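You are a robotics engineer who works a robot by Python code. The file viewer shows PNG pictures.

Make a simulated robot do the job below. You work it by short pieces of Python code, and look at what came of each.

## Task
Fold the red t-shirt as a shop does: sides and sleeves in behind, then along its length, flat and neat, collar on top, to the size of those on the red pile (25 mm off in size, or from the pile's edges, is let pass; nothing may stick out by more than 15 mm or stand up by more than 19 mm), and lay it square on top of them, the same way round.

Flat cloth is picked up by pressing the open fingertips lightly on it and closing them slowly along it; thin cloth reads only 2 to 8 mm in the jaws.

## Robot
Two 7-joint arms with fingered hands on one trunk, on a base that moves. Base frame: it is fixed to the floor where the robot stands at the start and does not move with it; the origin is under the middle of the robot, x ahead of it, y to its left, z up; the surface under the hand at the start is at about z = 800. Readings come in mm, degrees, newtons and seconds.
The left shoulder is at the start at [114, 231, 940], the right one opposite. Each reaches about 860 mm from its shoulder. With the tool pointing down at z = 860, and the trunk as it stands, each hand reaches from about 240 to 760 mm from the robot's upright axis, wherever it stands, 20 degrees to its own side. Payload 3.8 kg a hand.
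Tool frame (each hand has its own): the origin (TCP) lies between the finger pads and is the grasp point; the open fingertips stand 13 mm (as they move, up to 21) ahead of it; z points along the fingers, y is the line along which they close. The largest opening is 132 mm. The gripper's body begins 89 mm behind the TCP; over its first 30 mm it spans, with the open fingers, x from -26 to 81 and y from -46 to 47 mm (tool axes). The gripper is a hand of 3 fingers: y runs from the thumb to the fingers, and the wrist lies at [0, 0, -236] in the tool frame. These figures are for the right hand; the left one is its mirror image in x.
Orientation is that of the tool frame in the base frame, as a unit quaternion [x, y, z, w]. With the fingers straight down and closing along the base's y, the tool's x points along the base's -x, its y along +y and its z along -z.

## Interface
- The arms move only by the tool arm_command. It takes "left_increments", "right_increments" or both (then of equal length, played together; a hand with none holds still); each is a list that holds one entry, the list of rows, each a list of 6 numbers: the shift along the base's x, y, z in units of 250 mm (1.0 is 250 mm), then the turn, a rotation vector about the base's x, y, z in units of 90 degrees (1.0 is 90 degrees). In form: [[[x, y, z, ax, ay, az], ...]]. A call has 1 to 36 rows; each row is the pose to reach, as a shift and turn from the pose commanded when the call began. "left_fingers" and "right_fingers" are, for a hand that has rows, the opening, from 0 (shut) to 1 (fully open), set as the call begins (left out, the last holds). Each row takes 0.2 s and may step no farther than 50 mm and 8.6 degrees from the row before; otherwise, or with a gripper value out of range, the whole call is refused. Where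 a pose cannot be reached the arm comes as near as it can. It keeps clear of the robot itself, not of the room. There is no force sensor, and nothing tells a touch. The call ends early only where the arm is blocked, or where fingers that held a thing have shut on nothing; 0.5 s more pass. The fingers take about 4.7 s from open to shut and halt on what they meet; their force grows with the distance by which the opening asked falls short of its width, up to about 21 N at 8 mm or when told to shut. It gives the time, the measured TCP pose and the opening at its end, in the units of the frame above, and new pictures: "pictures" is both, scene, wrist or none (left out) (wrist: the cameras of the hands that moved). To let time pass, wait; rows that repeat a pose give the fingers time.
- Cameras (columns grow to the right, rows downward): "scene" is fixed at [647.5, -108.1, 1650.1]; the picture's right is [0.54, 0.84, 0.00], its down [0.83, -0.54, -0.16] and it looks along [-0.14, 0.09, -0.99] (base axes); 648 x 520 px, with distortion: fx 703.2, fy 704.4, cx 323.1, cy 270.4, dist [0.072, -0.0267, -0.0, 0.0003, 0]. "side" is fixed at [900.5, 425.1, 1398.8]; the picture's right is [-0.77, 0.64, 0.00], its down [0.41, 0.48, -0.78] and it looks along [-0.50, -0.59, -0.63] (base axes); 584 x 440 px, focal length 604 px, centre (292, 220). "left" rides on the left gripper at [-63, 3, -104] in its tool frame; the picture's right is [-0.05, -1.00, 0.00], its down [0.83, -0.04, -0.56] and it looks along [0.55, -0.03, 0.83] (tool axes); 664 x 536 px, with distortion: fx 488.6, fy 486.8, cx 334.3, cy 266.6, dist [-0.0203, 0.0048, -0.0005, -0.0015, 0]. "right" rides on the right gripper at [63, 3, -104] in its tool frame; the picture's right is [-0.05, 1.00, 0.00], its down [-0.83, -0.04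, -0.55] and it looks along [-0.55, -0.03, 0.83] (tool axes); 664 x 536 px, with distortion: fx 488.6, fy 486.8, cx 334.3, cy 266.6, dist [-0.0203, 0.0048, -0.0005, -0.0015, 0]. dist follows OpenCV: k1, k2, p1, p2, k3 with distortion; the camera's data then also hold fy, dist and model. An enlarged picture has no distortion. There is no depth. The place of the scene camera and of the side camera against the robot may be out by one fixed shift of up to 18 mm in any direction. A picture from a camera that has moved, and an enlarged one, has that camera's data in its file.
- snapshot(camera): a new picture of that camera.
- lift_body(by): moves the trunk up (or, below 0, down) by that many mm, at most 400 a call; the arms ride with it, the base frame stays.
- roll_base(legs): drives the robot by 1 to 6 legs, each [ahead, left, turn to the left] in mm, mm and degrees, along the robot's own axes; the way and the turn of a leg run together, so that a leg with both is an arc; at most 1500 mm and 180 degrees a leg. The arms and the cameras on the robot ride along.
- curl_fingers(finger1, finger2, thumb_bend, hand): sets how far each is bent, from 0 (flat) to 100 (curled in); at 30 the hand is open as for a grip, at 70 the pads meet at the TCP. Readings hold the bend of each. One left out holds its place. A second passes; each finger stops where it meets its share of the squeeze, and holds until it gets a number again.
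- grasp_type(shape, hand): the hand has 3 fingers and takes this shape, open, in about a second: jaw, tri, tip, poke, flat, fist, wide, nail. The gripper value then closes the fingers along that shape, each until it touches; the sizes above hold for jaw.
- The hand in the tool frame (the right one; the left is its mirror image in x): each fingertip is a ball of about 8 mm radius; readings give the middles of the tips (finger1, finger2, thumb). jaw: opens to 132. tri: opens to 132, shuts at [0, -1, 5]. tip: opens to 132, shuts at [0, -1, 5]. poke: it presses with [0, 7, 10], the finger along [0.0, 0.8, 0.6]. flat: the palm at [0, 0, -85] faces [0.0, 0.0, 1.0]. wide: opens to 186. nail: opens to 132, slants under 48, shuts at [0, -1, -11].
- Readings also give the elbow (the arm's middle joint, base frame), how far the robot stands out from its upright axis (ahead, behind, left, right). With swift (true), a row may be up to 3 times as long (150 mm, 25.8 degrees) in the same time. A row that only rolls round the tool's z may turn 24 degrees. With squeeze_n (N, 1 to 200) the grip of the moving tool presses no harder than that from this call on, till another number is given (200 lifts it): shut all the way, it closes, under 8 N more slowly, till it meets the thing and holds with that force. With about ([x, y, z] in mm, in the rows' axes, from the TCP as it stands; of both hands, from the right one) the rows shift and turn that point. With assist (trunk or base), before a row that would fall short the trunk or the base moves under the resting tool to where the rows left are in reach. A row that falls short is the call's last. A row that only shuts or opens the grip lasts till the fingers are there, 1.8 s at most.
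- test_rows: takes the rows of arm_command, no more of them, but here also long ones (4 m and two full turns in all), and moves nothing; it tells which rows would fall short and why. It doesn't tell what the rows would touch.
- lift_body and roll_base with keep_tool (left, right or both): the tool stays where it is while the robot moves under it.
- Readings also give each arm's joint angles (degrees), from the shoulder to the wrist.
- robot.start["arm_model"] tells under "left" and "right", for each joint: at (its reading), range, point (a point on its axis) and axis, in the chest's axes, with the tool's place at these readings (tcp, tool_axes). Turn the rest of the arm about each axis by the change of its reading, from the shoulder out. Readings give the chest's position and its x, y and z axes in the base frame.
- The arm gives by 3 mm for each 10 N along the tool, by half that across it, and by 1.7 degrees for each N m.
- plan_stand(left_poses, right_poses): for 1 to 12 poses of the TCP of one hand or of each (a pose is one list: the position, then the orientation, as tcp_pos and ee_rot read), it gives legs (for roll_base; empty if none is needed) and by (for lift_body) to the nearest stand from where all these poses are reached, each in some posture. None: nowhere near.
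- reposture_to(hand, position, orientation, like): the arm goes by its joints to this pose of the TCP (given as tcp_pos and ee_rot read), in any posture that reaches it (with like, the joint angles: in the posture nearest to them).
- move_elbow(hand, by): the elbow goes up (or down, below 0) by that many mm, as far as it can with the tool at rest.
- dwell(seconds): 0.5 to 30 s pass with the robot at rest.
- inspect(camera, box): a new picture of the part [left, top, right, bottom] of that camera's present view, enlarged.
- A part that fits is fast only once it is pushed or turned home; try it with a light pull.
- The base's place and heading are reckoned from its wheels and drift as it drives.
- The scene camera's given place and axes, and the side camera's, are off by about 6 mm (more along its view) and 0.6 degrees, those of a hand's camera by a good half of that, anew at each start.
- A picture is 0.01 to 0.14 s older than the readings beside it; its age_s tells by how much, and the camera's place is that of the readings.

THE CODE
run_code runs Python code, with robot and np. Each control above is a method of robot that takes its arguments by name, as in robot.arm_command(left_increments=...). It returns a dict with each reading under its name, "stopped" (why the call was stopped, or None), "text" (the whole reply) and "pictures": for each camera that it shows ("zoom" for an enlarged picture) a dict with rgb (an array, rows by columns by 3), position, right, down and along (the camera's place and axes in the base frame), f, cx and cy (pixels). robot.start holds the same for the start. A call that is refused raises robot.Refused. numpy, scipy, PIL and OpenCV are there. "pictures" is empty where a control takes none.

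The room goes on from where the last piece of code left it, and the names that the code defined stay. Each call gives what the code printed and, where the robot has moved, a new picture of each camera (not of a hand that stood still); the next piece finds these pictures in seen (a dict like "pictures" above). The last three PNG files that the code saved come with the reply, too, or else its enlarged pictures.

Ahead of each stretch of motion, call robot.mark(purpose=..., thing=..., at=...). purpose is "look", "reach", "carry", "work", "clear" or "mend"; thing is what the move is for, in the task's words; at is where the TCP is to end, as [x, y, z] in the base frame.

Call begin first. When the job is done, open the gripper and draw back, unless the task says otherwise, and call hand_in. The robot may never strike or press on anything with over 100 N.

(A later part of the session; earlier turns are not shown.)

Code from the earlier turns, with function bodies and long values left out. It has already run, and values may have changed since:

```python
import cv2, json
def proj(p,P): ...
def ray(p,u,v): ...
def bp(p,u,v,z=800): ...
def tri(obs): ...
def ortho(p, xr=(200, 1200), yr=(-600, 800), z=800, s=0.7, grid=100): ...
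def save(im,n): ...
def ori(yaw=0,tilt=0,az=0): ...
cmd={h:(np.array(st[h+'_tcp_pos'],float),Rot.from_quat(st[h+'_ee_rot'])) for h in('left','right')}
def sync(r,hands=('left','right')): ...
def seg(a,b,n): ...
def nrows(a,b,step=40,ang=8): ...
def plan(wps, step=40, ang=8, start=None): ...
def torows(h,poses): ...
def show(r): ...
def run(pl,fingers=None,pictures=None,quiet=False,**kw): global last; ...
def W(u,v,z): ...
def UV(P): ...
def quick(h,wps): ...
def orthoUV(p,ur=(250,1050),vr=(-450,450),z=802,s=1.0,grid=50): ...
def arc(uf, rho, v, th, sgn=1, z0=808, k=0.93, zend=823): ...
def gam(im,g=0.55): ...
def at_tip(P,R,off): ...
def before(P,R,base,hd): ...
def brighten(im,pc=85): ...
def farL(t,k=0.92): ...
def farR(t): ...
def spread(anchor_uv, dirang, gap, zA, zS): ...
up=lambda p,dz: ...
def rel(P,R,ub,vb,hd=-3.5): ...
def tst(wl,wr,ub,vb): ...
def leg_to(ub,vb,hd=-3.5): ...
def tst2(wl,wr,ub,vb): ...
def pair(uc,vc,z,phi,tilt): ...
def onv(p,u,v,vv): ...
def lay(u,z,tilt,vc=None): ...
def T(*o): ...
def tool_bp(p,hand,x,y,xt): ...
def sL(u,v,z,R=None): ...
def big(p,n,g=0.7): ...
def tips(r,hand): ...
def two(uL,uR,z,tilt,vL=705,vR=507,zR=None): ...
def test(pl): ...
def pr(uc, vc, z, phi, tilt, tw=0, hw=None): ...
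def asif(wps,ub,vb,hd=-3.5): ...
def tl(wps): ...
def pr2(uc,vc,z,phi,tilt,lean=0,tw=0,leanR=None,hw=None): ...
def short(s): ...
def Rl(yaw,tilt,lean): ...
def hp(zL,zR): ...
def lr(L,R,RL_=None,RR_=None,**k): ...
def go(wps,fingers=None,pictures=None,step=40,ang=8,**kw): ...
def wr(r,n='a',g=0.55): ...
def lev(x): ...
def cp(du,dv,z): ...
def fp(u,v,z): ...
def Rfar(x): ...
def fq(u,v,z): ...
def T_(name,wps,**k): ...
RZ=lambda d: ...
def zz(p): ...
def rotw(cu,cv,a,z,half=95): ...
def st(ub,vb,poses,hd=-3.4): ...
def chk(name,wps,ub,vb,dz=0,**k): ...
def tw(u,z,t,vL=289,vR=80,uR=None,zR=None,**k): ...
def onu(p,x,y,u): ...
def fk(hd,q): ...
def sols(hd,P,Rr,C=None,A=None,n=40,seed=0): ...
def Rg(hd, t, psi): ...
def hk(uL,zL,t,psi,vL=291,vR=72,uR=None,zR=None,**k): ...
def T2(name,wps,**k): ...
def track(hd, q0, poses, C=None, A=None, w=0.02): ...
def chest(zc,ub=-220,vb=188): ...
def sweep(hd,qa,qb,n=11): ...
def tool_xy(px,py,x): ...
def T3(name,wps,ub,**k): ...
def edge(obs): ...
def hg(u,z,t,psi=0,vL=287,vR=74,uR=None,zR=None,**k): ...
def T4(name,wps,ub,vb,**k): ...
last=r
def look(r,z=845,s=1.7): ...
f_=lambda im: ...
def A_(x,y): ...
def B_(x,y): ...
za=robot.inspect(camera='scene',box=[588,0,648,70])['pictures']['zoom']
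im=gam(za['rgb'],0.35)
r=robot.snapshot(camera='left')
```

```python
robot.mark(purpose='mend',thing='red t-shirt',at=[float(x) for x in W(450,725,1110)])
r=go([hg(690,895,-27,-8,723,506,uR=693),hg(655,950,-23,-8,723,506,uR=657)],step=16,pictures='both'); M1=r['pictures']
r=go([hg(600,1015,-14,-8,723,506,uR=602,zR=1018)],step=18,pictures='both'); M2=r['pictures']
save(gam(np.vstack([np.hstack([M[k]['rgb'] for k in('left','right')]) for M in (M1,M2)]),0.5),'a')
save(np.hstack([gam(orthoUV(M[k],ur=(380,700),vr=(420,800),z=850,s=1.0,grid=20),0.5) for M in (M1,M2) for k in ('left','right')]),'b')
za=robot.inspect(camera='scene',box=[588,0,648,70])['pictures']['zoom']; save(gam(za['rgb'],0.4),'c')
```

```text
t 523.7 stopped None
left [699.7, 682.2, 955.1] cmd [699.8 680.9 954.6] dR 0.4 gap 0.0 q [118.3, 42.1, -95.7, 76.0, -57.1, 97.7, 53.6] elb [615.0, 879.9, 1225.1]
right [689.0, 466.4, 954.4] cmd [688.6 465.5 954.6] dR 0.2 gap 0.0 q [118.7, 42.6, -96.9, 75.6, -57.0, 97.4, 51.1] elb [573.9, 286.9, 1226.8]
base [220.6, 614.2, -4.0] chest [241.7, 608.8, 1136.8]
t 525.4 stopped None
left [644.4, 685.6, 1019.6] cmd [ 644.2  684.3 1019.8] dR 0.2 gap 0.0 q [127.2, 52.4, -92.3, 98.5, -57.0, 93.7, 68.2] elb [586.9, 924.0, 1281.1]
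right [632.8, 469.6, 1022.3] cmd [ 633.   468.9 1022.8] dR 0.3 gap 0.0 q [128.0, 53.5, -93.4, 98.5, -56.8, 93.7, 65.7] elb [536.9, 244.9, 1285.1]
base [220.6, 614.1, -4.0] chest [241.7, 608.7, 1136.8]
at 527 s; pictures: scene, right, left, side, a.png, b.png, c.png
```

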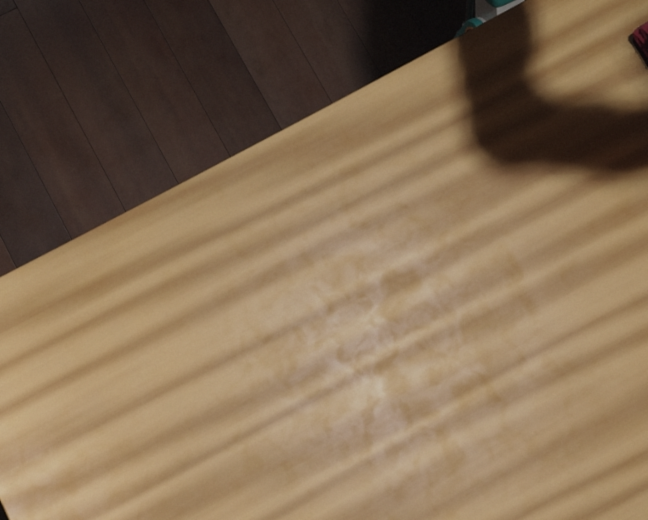

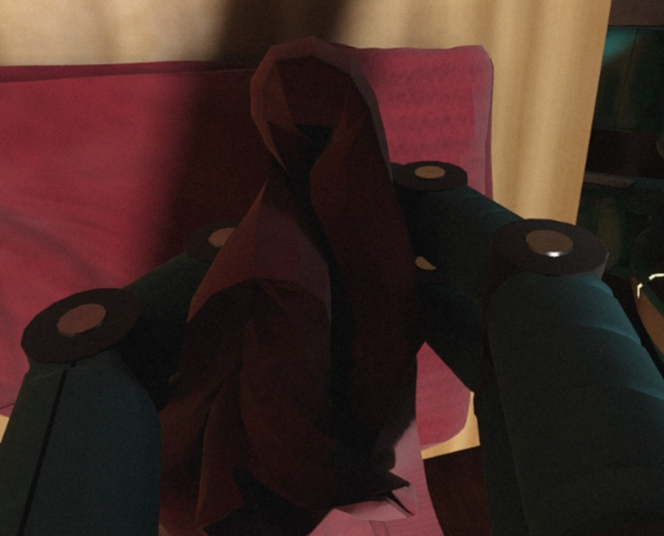

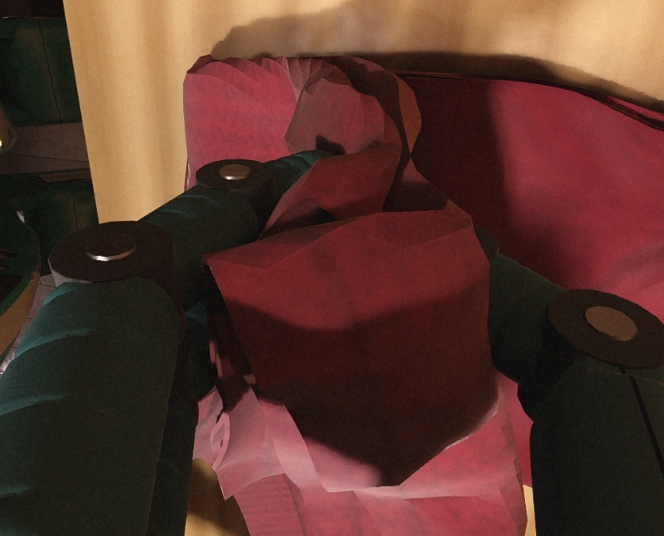

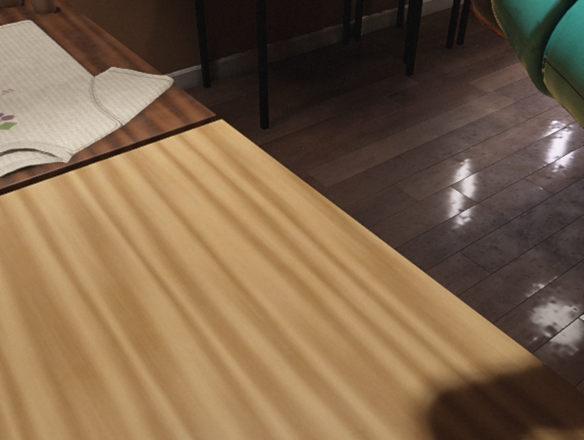

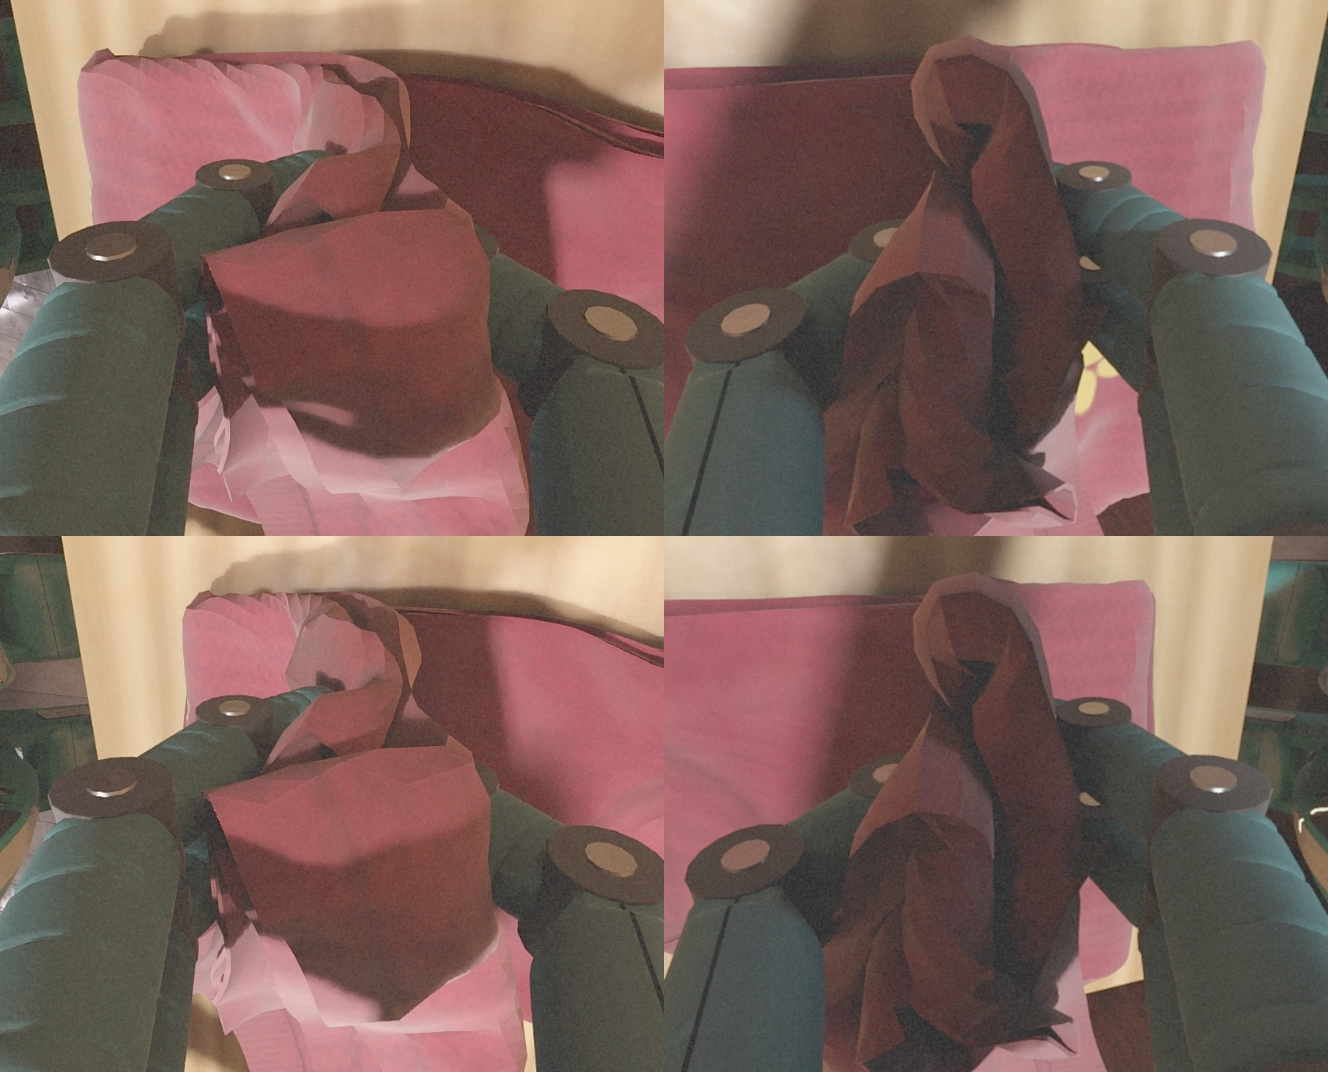

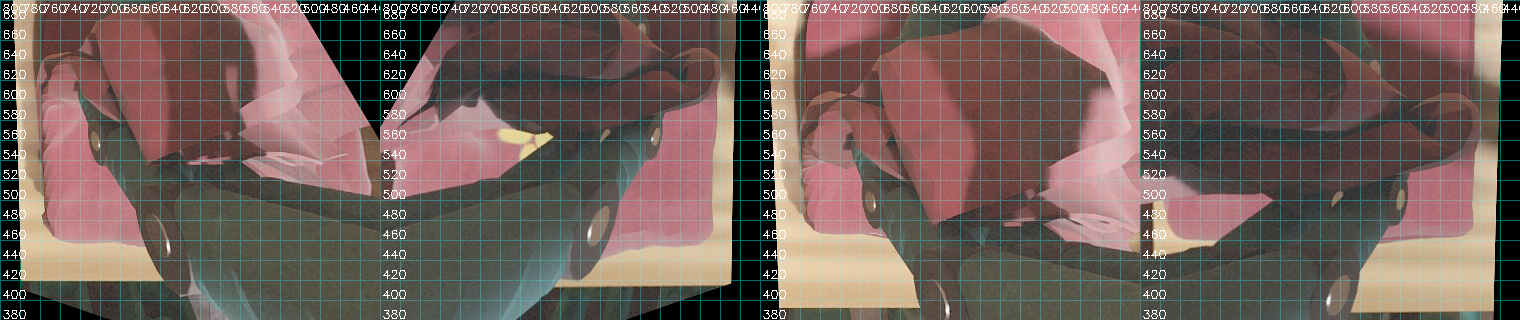

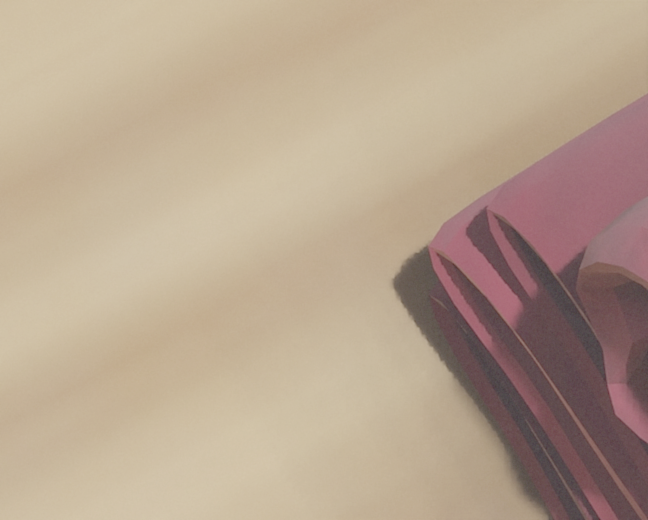

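```python
for k,o in {'L tip':[(M1['left'],107,49),(M2['left'],208,56)],'L corner':[(M1['left'],80,72),(M2['left'],185,74)],'R corner':[(M1['right'],592,44),(M2['right'],483,47)]}.items():
    X,e=tri(o); print(k,UV(X),np.round(e,1))
print('L crease silhouette',edge([(M1['left'],82,130),(M2['left'],183,120)]))
print('R crease silhouette',edge([(M1['right'],596,130),(M2['right'],487,120)]))
print('packet corner now',UV(bp(za,582,270,854)),'pile top',UV(bp(za,488,208,833)),'bottom',UV(bp(za,430,246,815)))
zb=robot.inspect(camera='right',box=[360,20,540,200])['pictures']['zoom']
zc=robot.inspect(camera='left',box=[150,30,430,230])['pictures']['zoom']
save(np.hstack([gam(np.rot90(zc['rgb'],1),0.5),gam(np.rot90(zb['rgb'],-1),0.5)]),'a')
```

```text
L tip [485.5 757.1 850.8] [1.2 1.2]
L corner [476.2 746.6 861.6] [0.3 0.3]
R corner [474.9 469.  858.2] [0. 0.]
L crease silhouette [474.53765772 864.591153  ]
R crease silhouette [475.41432442 869.91388915]
packet corner now [485.  476.9 854. ] pile top [463.9 483.8 833. ] bottom [460.6 483.7 815. ]
at 531 s; pictures: a.png
```

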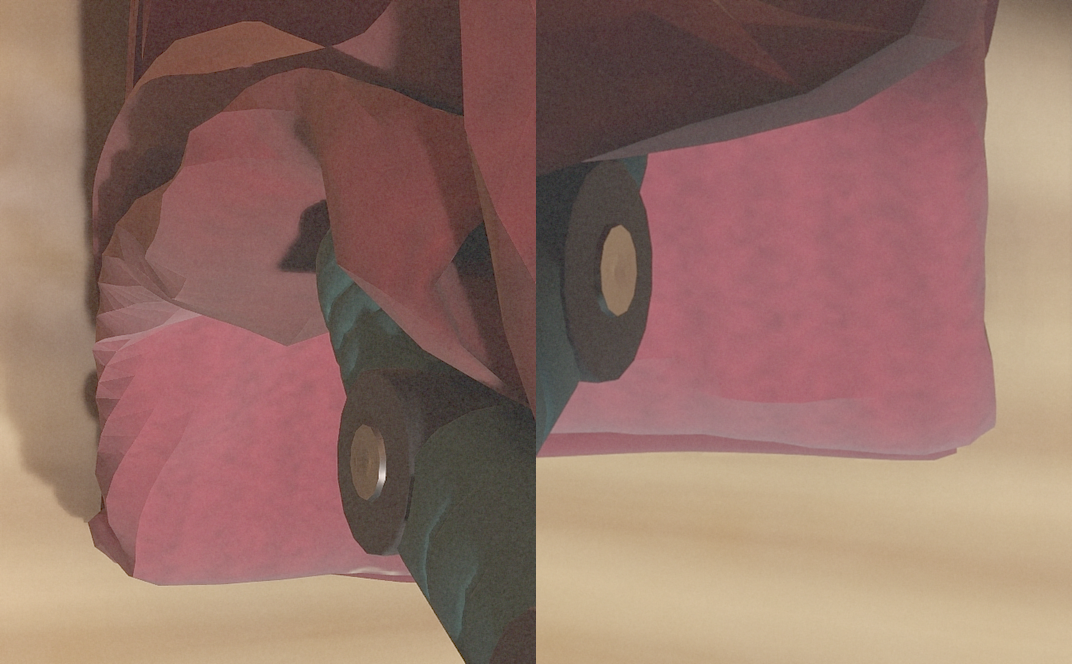

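```python
T2('over edge',[hg(540,1072,-4,-8,724,507),hg(480,1112,6,-8,724,507),hg(440,1122,12,-8,724,507),hg(415,1110,14,-8,724,507),hg(415,1078,14,-8,724,507),hg(520,1068,0,-8,724,507)],step=20)
r=go([hg(540,1070,-4,-8,724,507,zR=1074),hg(482,1108,5,-8,724,507,zR=1114),hg(440,1118,10,-8,724,507,zR=1124)],step=18,pictures='both'); look(r,z=860)
M3=r['pictures']
za=robot.inspect(camera='scene',box=[588,0,648,70])['pictures']['zoom']; save(gam(za['rgb'],0.4),'c')
```

```text
over edge 22 | right hand would fall short: row 16 (row 16: joint 4, 6 at its end (1 is at the shoulder); short by 4.0 mm and 0.0 degrees; anothe
t 533.6 stopped None
left [482.9, 696.7, 1122.1] cmd [ 482.5  695.1 1122.9] dR 0.1 gap 0.0 q [152.6, 62.6, -80.0, 134.9, -48.8, 88.8, 102.4] elb [496.1, 958.1, 1388.0]
right [469.2, 481.0, 1128.2] cmd [ 469.3  479.9 1128.9] dR 0.2 gap 0.0 q [151.7, 64.5, -78.3, 135.0, -48.6, 90.6, 100.7] elb [442.9, 217.9, 1383.1]
base [220.6, 614.1, -4.0] chest [241.3, 608.8, 1137.3]
at 535 s; pictures: scene, right, left, side, a.png, b.png, c.png
```

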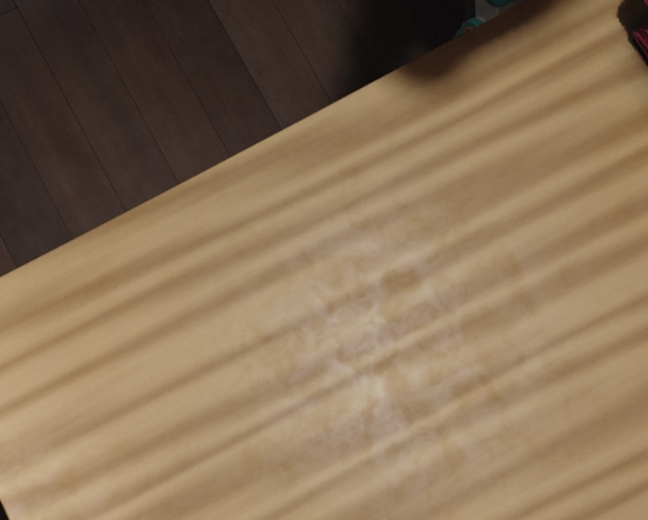

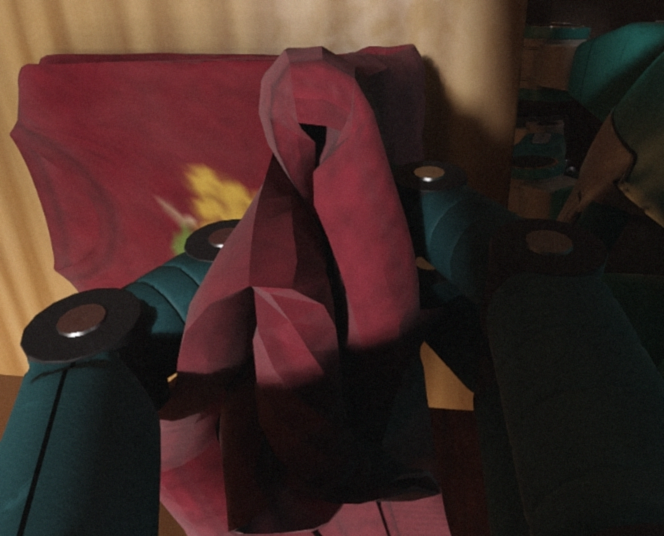

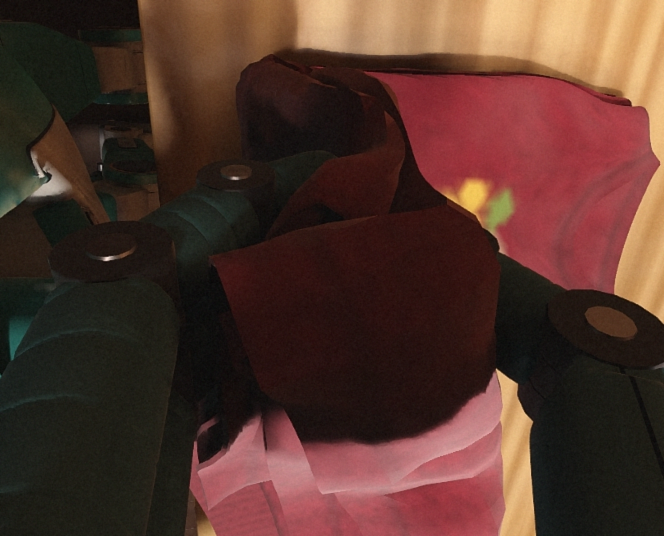

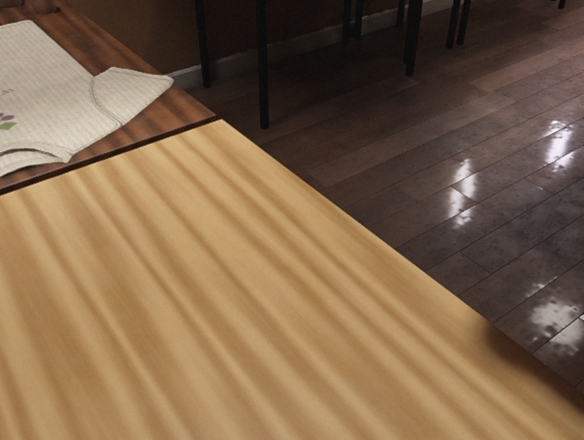

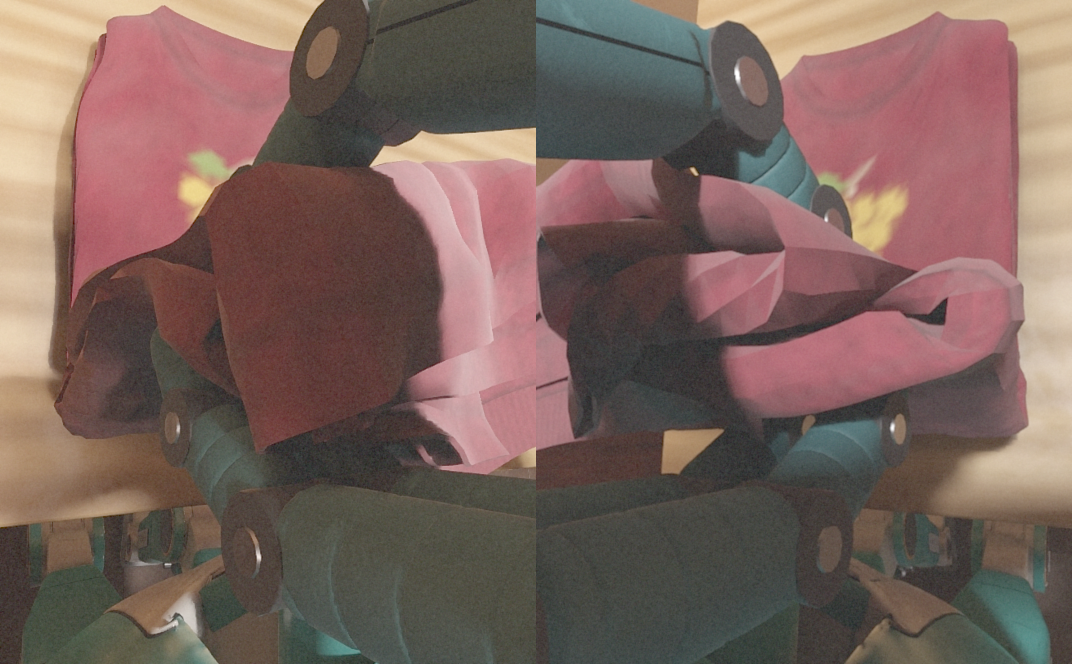

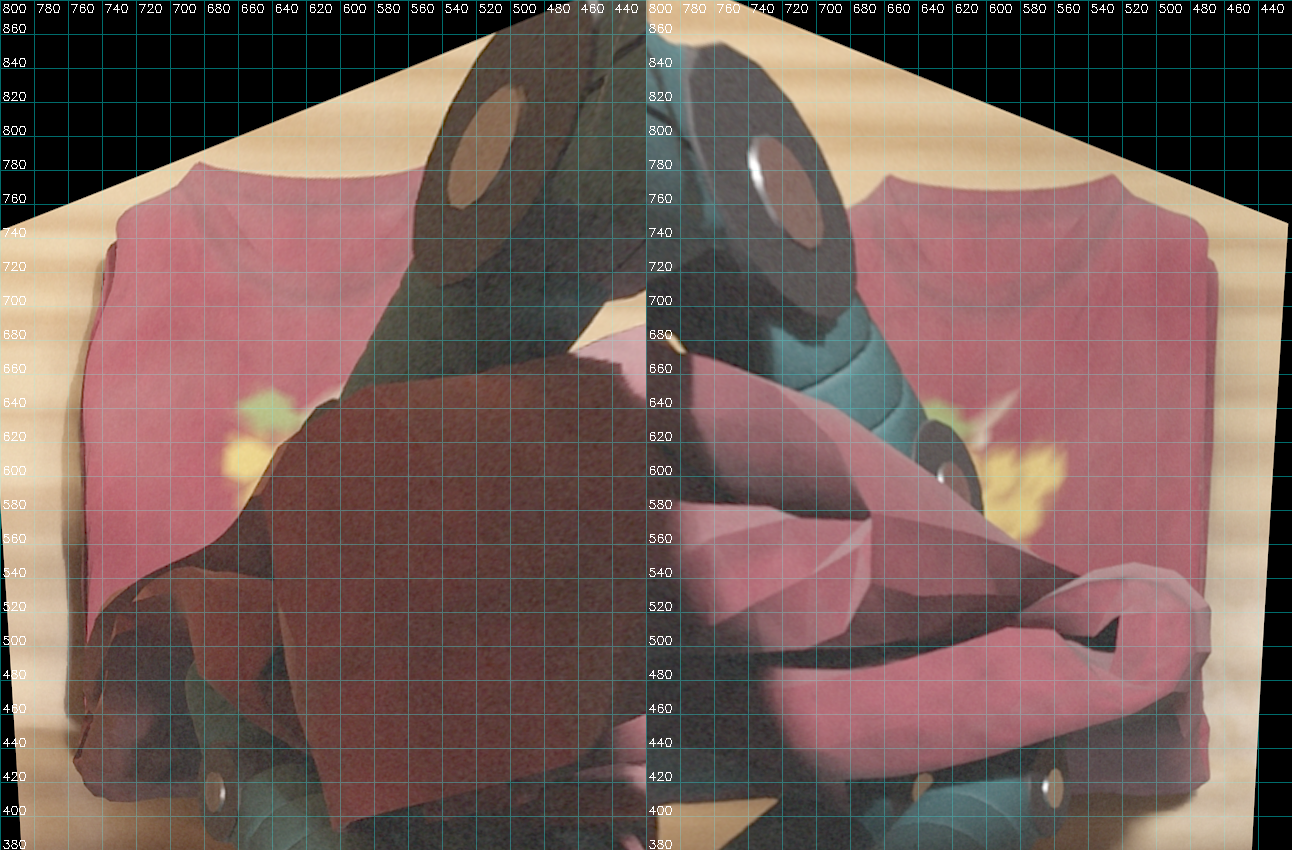

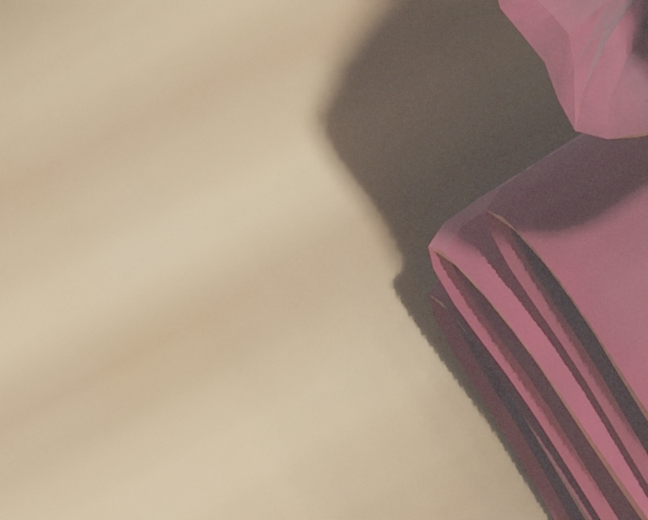

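```python
w_=[hg(428,1112,0,-8,724,507,zR=1118,n=3),hg(428,1070,-2,-8,724,507,zR=1077,n=4)]
T2('down',w_+[hg(520,1066,-6,-8,724,507,zR=1072)],step=20)
r=go(w_,pictures='both'); look(r,z=835)
za=robot.inspect(camera='scene',box=[568,0,648,70])['pictures']['zoom']; save(gam(za['rgb'],0.4),'c')
```

```text
down 12 | every row is in reach
t 537.0 stopped None
left [472.1, 696.6, 1075.1] cmd [ 471.5  695.8 1074.9] dR 0.3 gap 0.0 q [143.8, 61.2, -82.4, 135.6, -48.1, 84.4, 99.8] elb [527.0, 955.0, 1358.0]
right [458.7, 482.0, 1081.2] cmd [ 458.4  480.6 1081.9] dR 0.4 gap 0.0 q [143.1, 62.7, -81.0, 135.6, -47.5, 86.6, 98.5] elb [473.9, 219.0, 1355.0]
base [220.7, 614.2, -4.0] chest [241.6, 609.0, 1137.3]
at 538 s; pictures: scene, right, left, side, a.png, b.png, c.png
```

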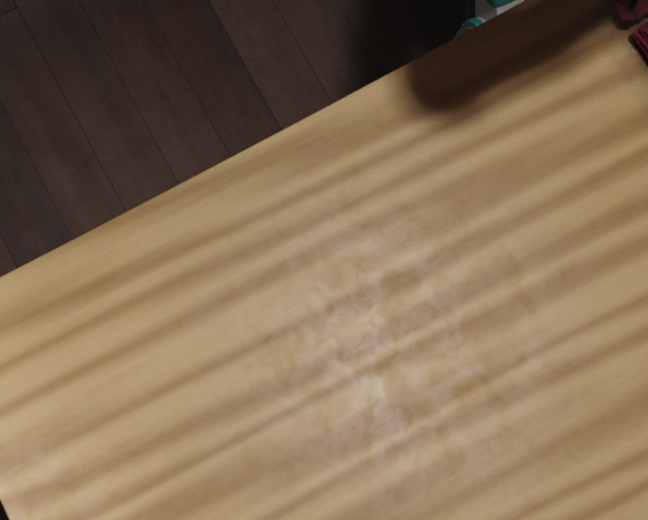

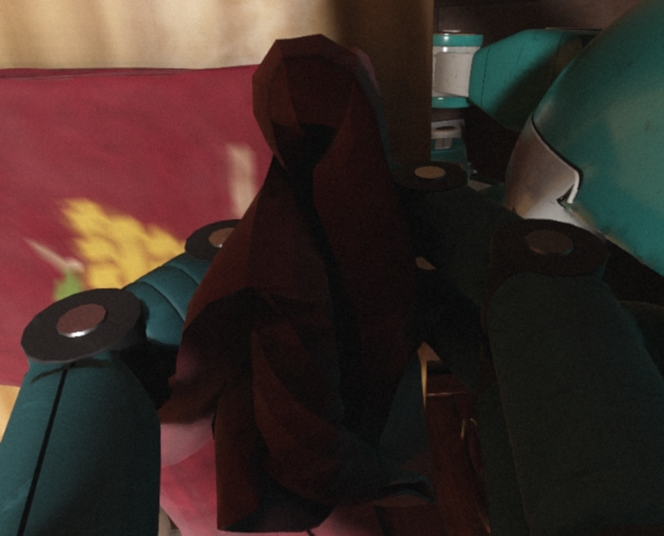

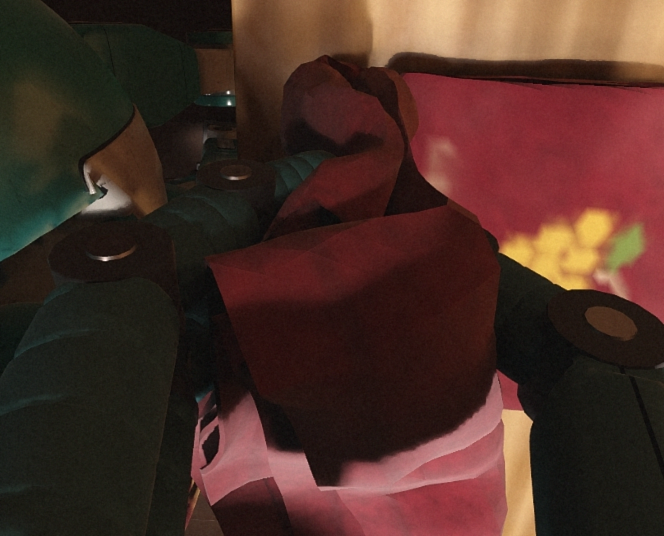

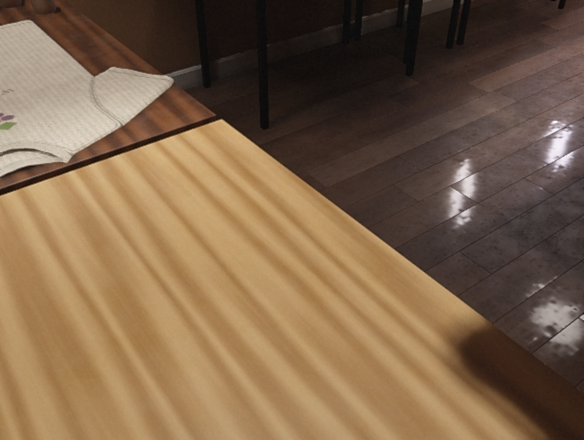

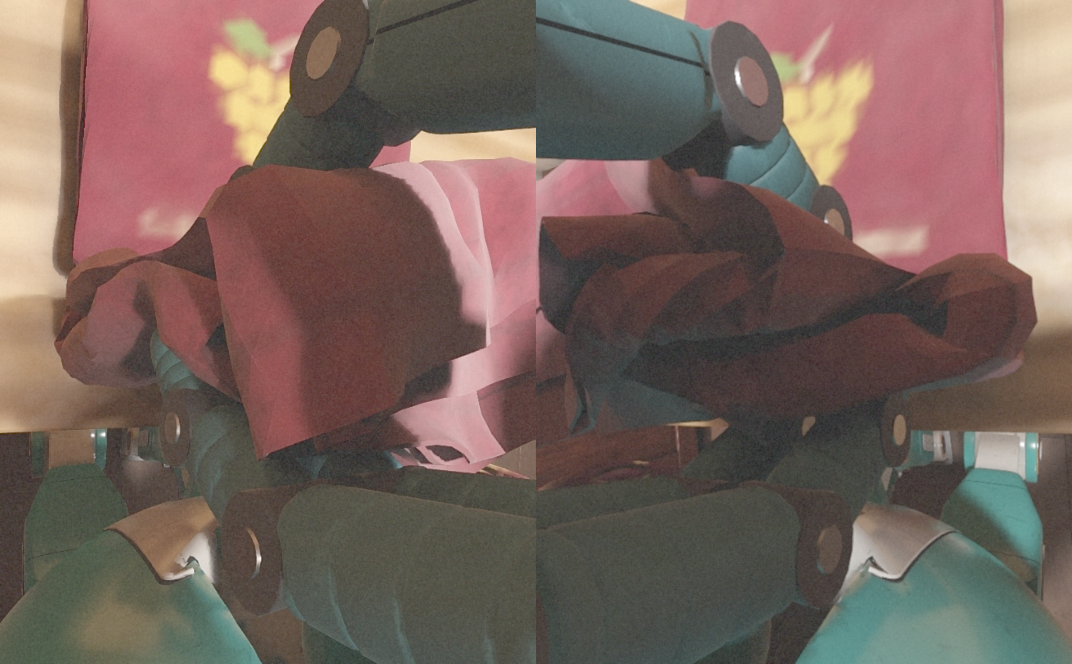

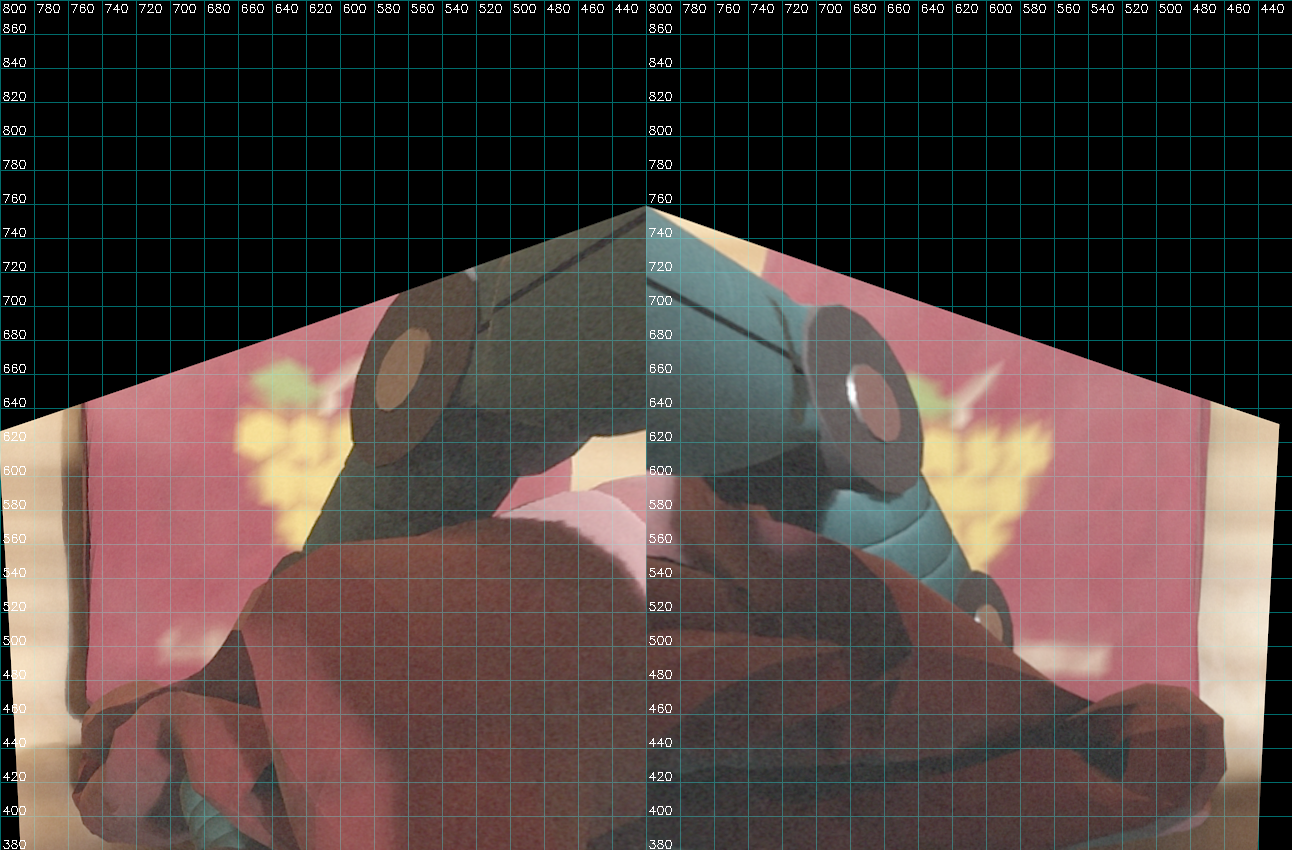

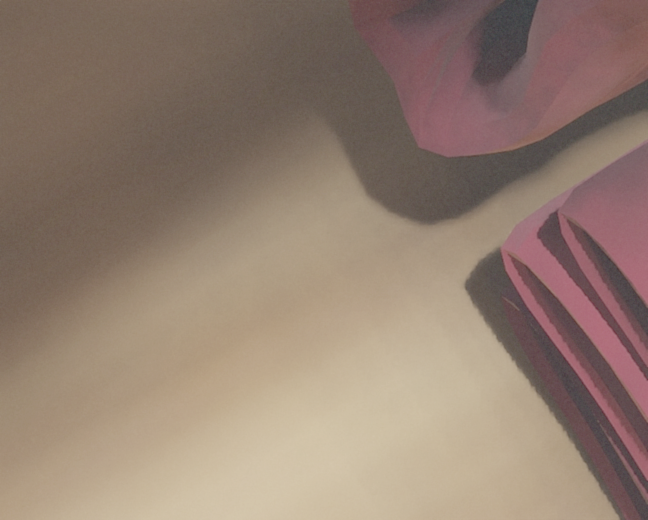

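```python
robot.mark(purpose='carry',thing='red t-shirt',at=[float(x) for x in W(700,723,864)])
r=go([hg(490,1066,-7,-8,724,507,zR=1073),hg(560,1046,-12,-8,724,507,zR=1052)],step=13,pictures='both'); look(r,z=850)
M4=r['pictures']
za=robot.inspect(camera='scene',box=[568,0,648,70])['pictures']['zoom']; save(gam(za['rgb'],0.4),'c')
```

```text
t 540.5 stopped None
left [604.5, 689.1, 1050.8] cmd [ 604.1  687.7 1050.8] dR 0.2 gap 0.0 q [131.1, 56.5, -89.3, 107.7, -54.5, 93.8, 75.2] elb [571.0, 941.1, 1303.3]
right [591.3, 473.5, 1057.3] cmd [ 591.   472.5 1056.8] dR 0.4 gap 0.0 q [130.4, 57.5, -87.7, 107.6, -54.8, 95.4, 74.2] elb [521.0, 229.2, 1301.1]
base [220.7, 614.1, -4.0] chest [241.5, 608.7, 1136.9]
at 541 s; pictures: scene, right, left, side, a.png, b.png, c.png
```

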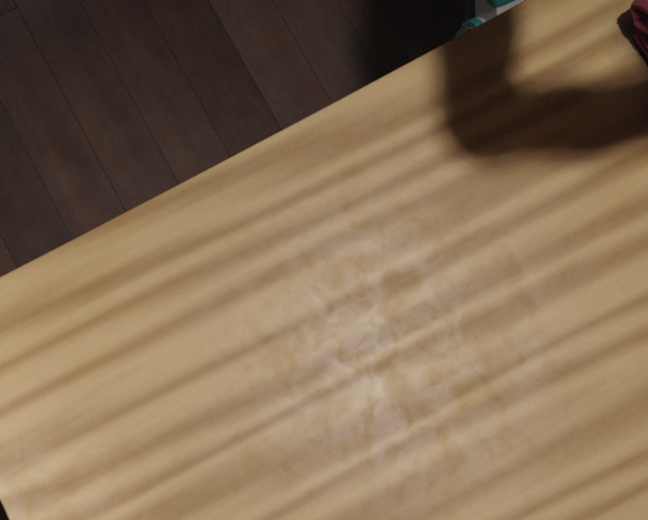

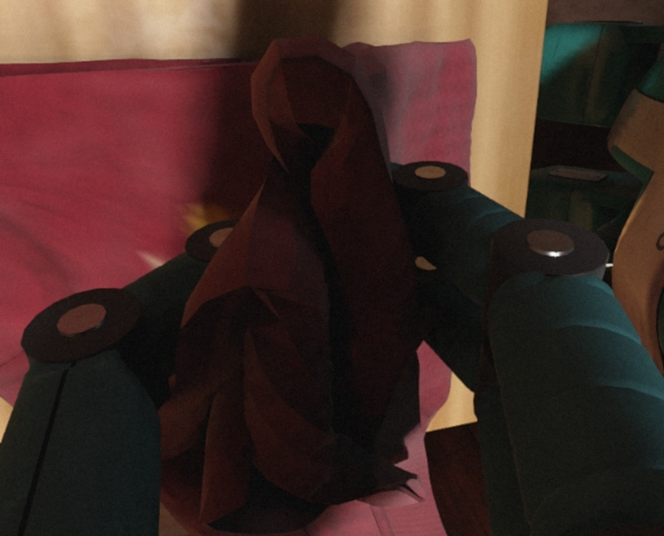

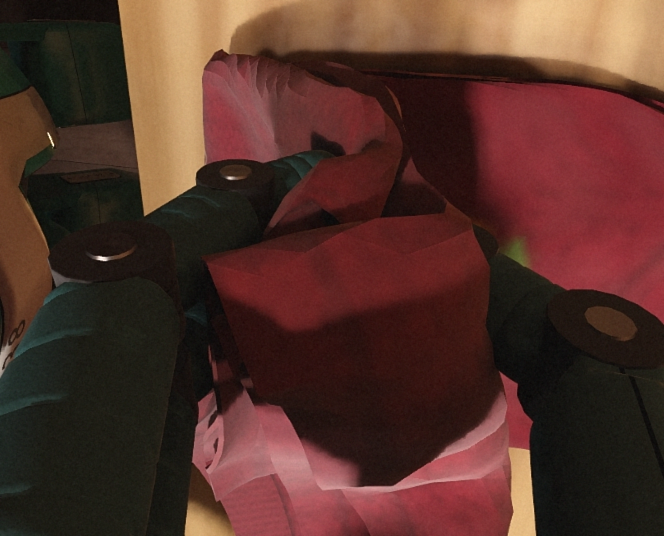

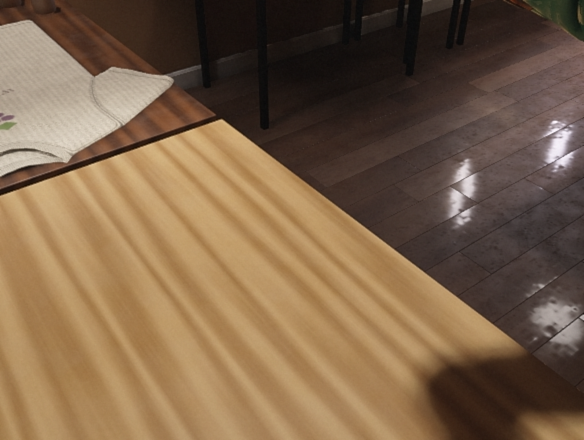

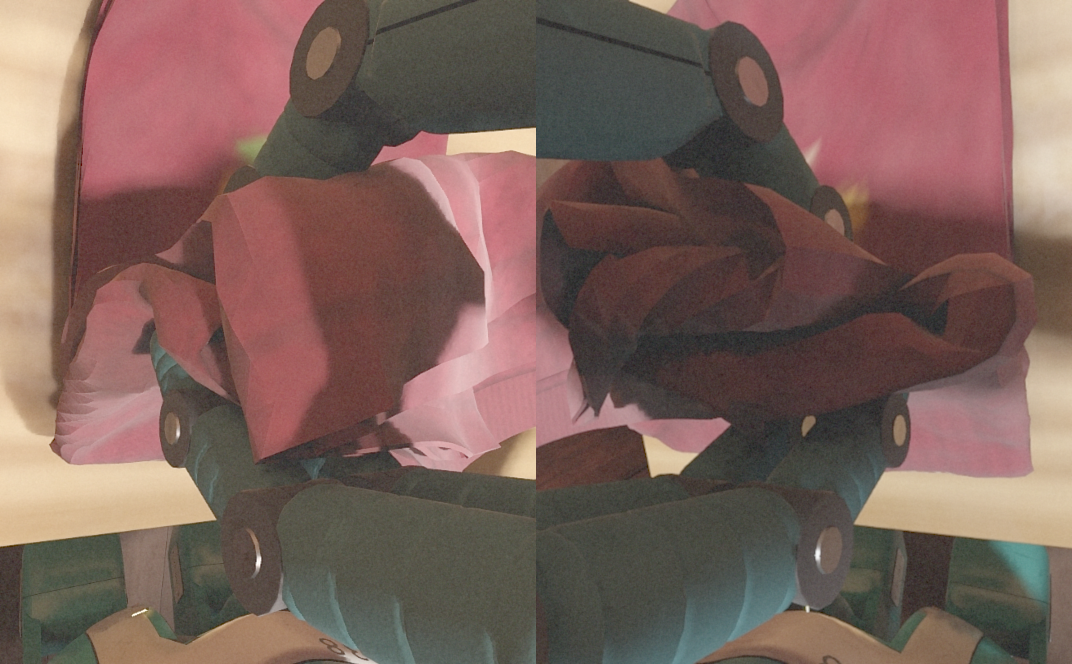

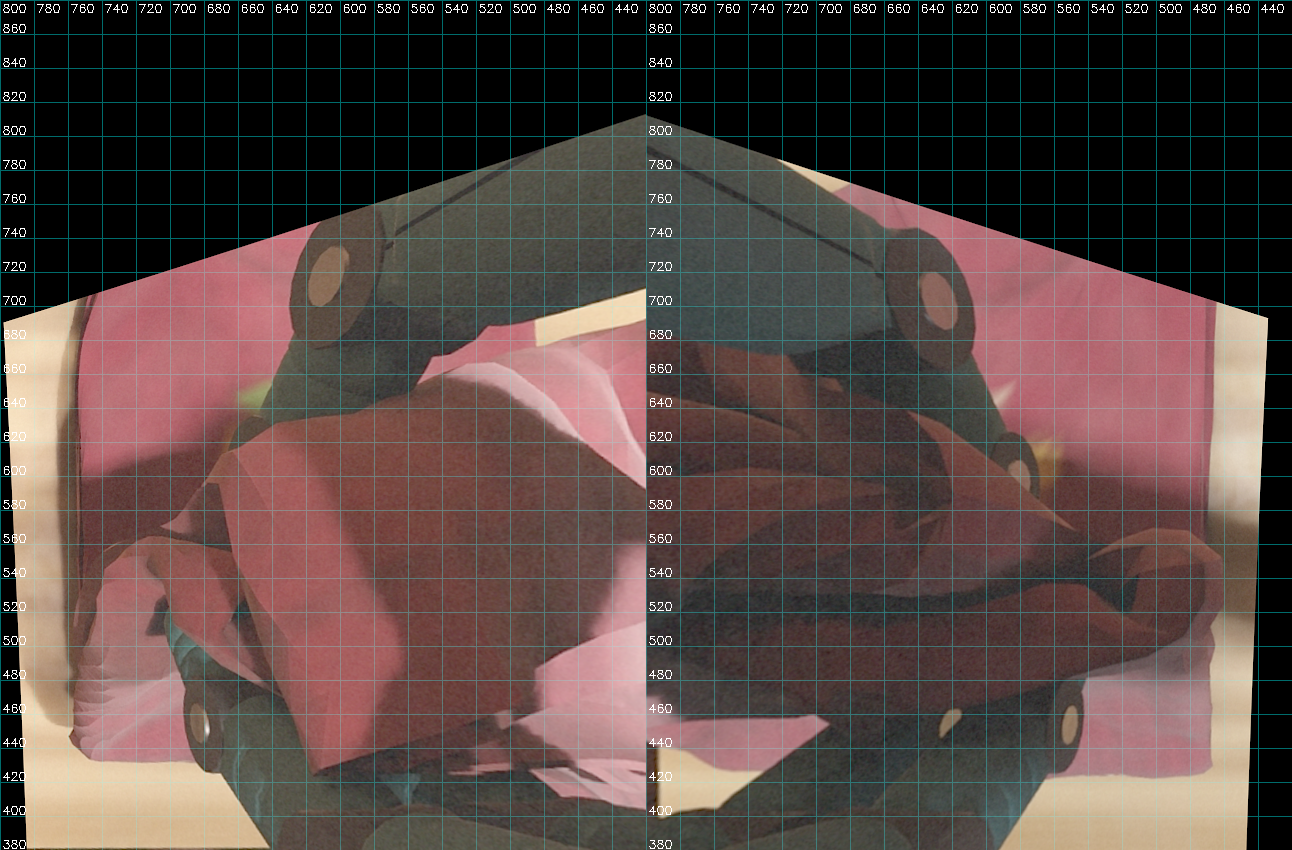

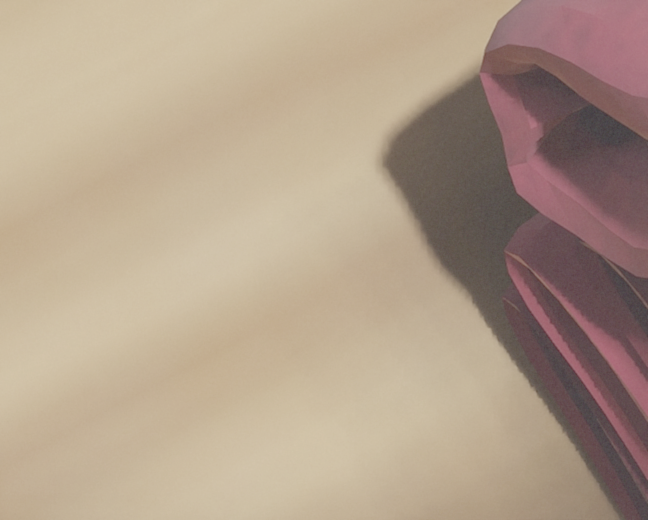

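```python
r=robot.snapshot(camera='scene')
s=robot.snapshot(camera='side')
print(r['text'][:2500])
from PIL import Image
Image.fromarray(r['pictures']['scene']['rgb']).save('a.png')
Image.fromarray(s['pictures']['side']['rgb']).save('b.png')
```

```text
taken
at 541 s; pictures: a.png, b.png
```

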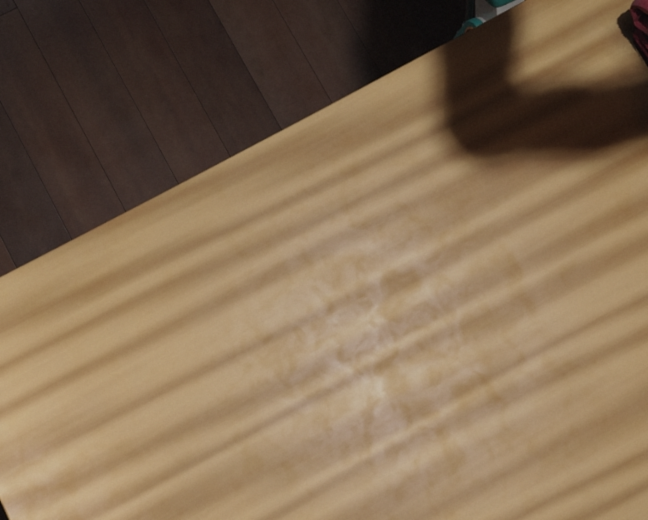

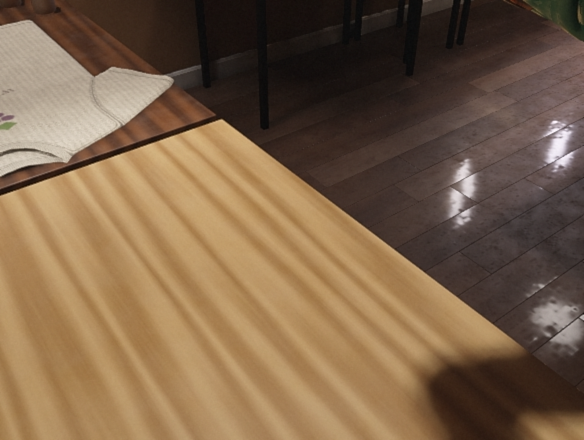

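```python
def snap():
    P={}
    for c in ('left','right'):
        P[c]=robot.snapshot(camera=c)['pictures'][c]
    return {'pictures':P}
r=snap(); look(r,850)
z=robot.inspect(camera='scene',box=[568,0,648,70]); save(z['pictures']['zoom']['rgb'],'c')
```

```text
at 541 s; pictures: a.png, b.png, c.png
```

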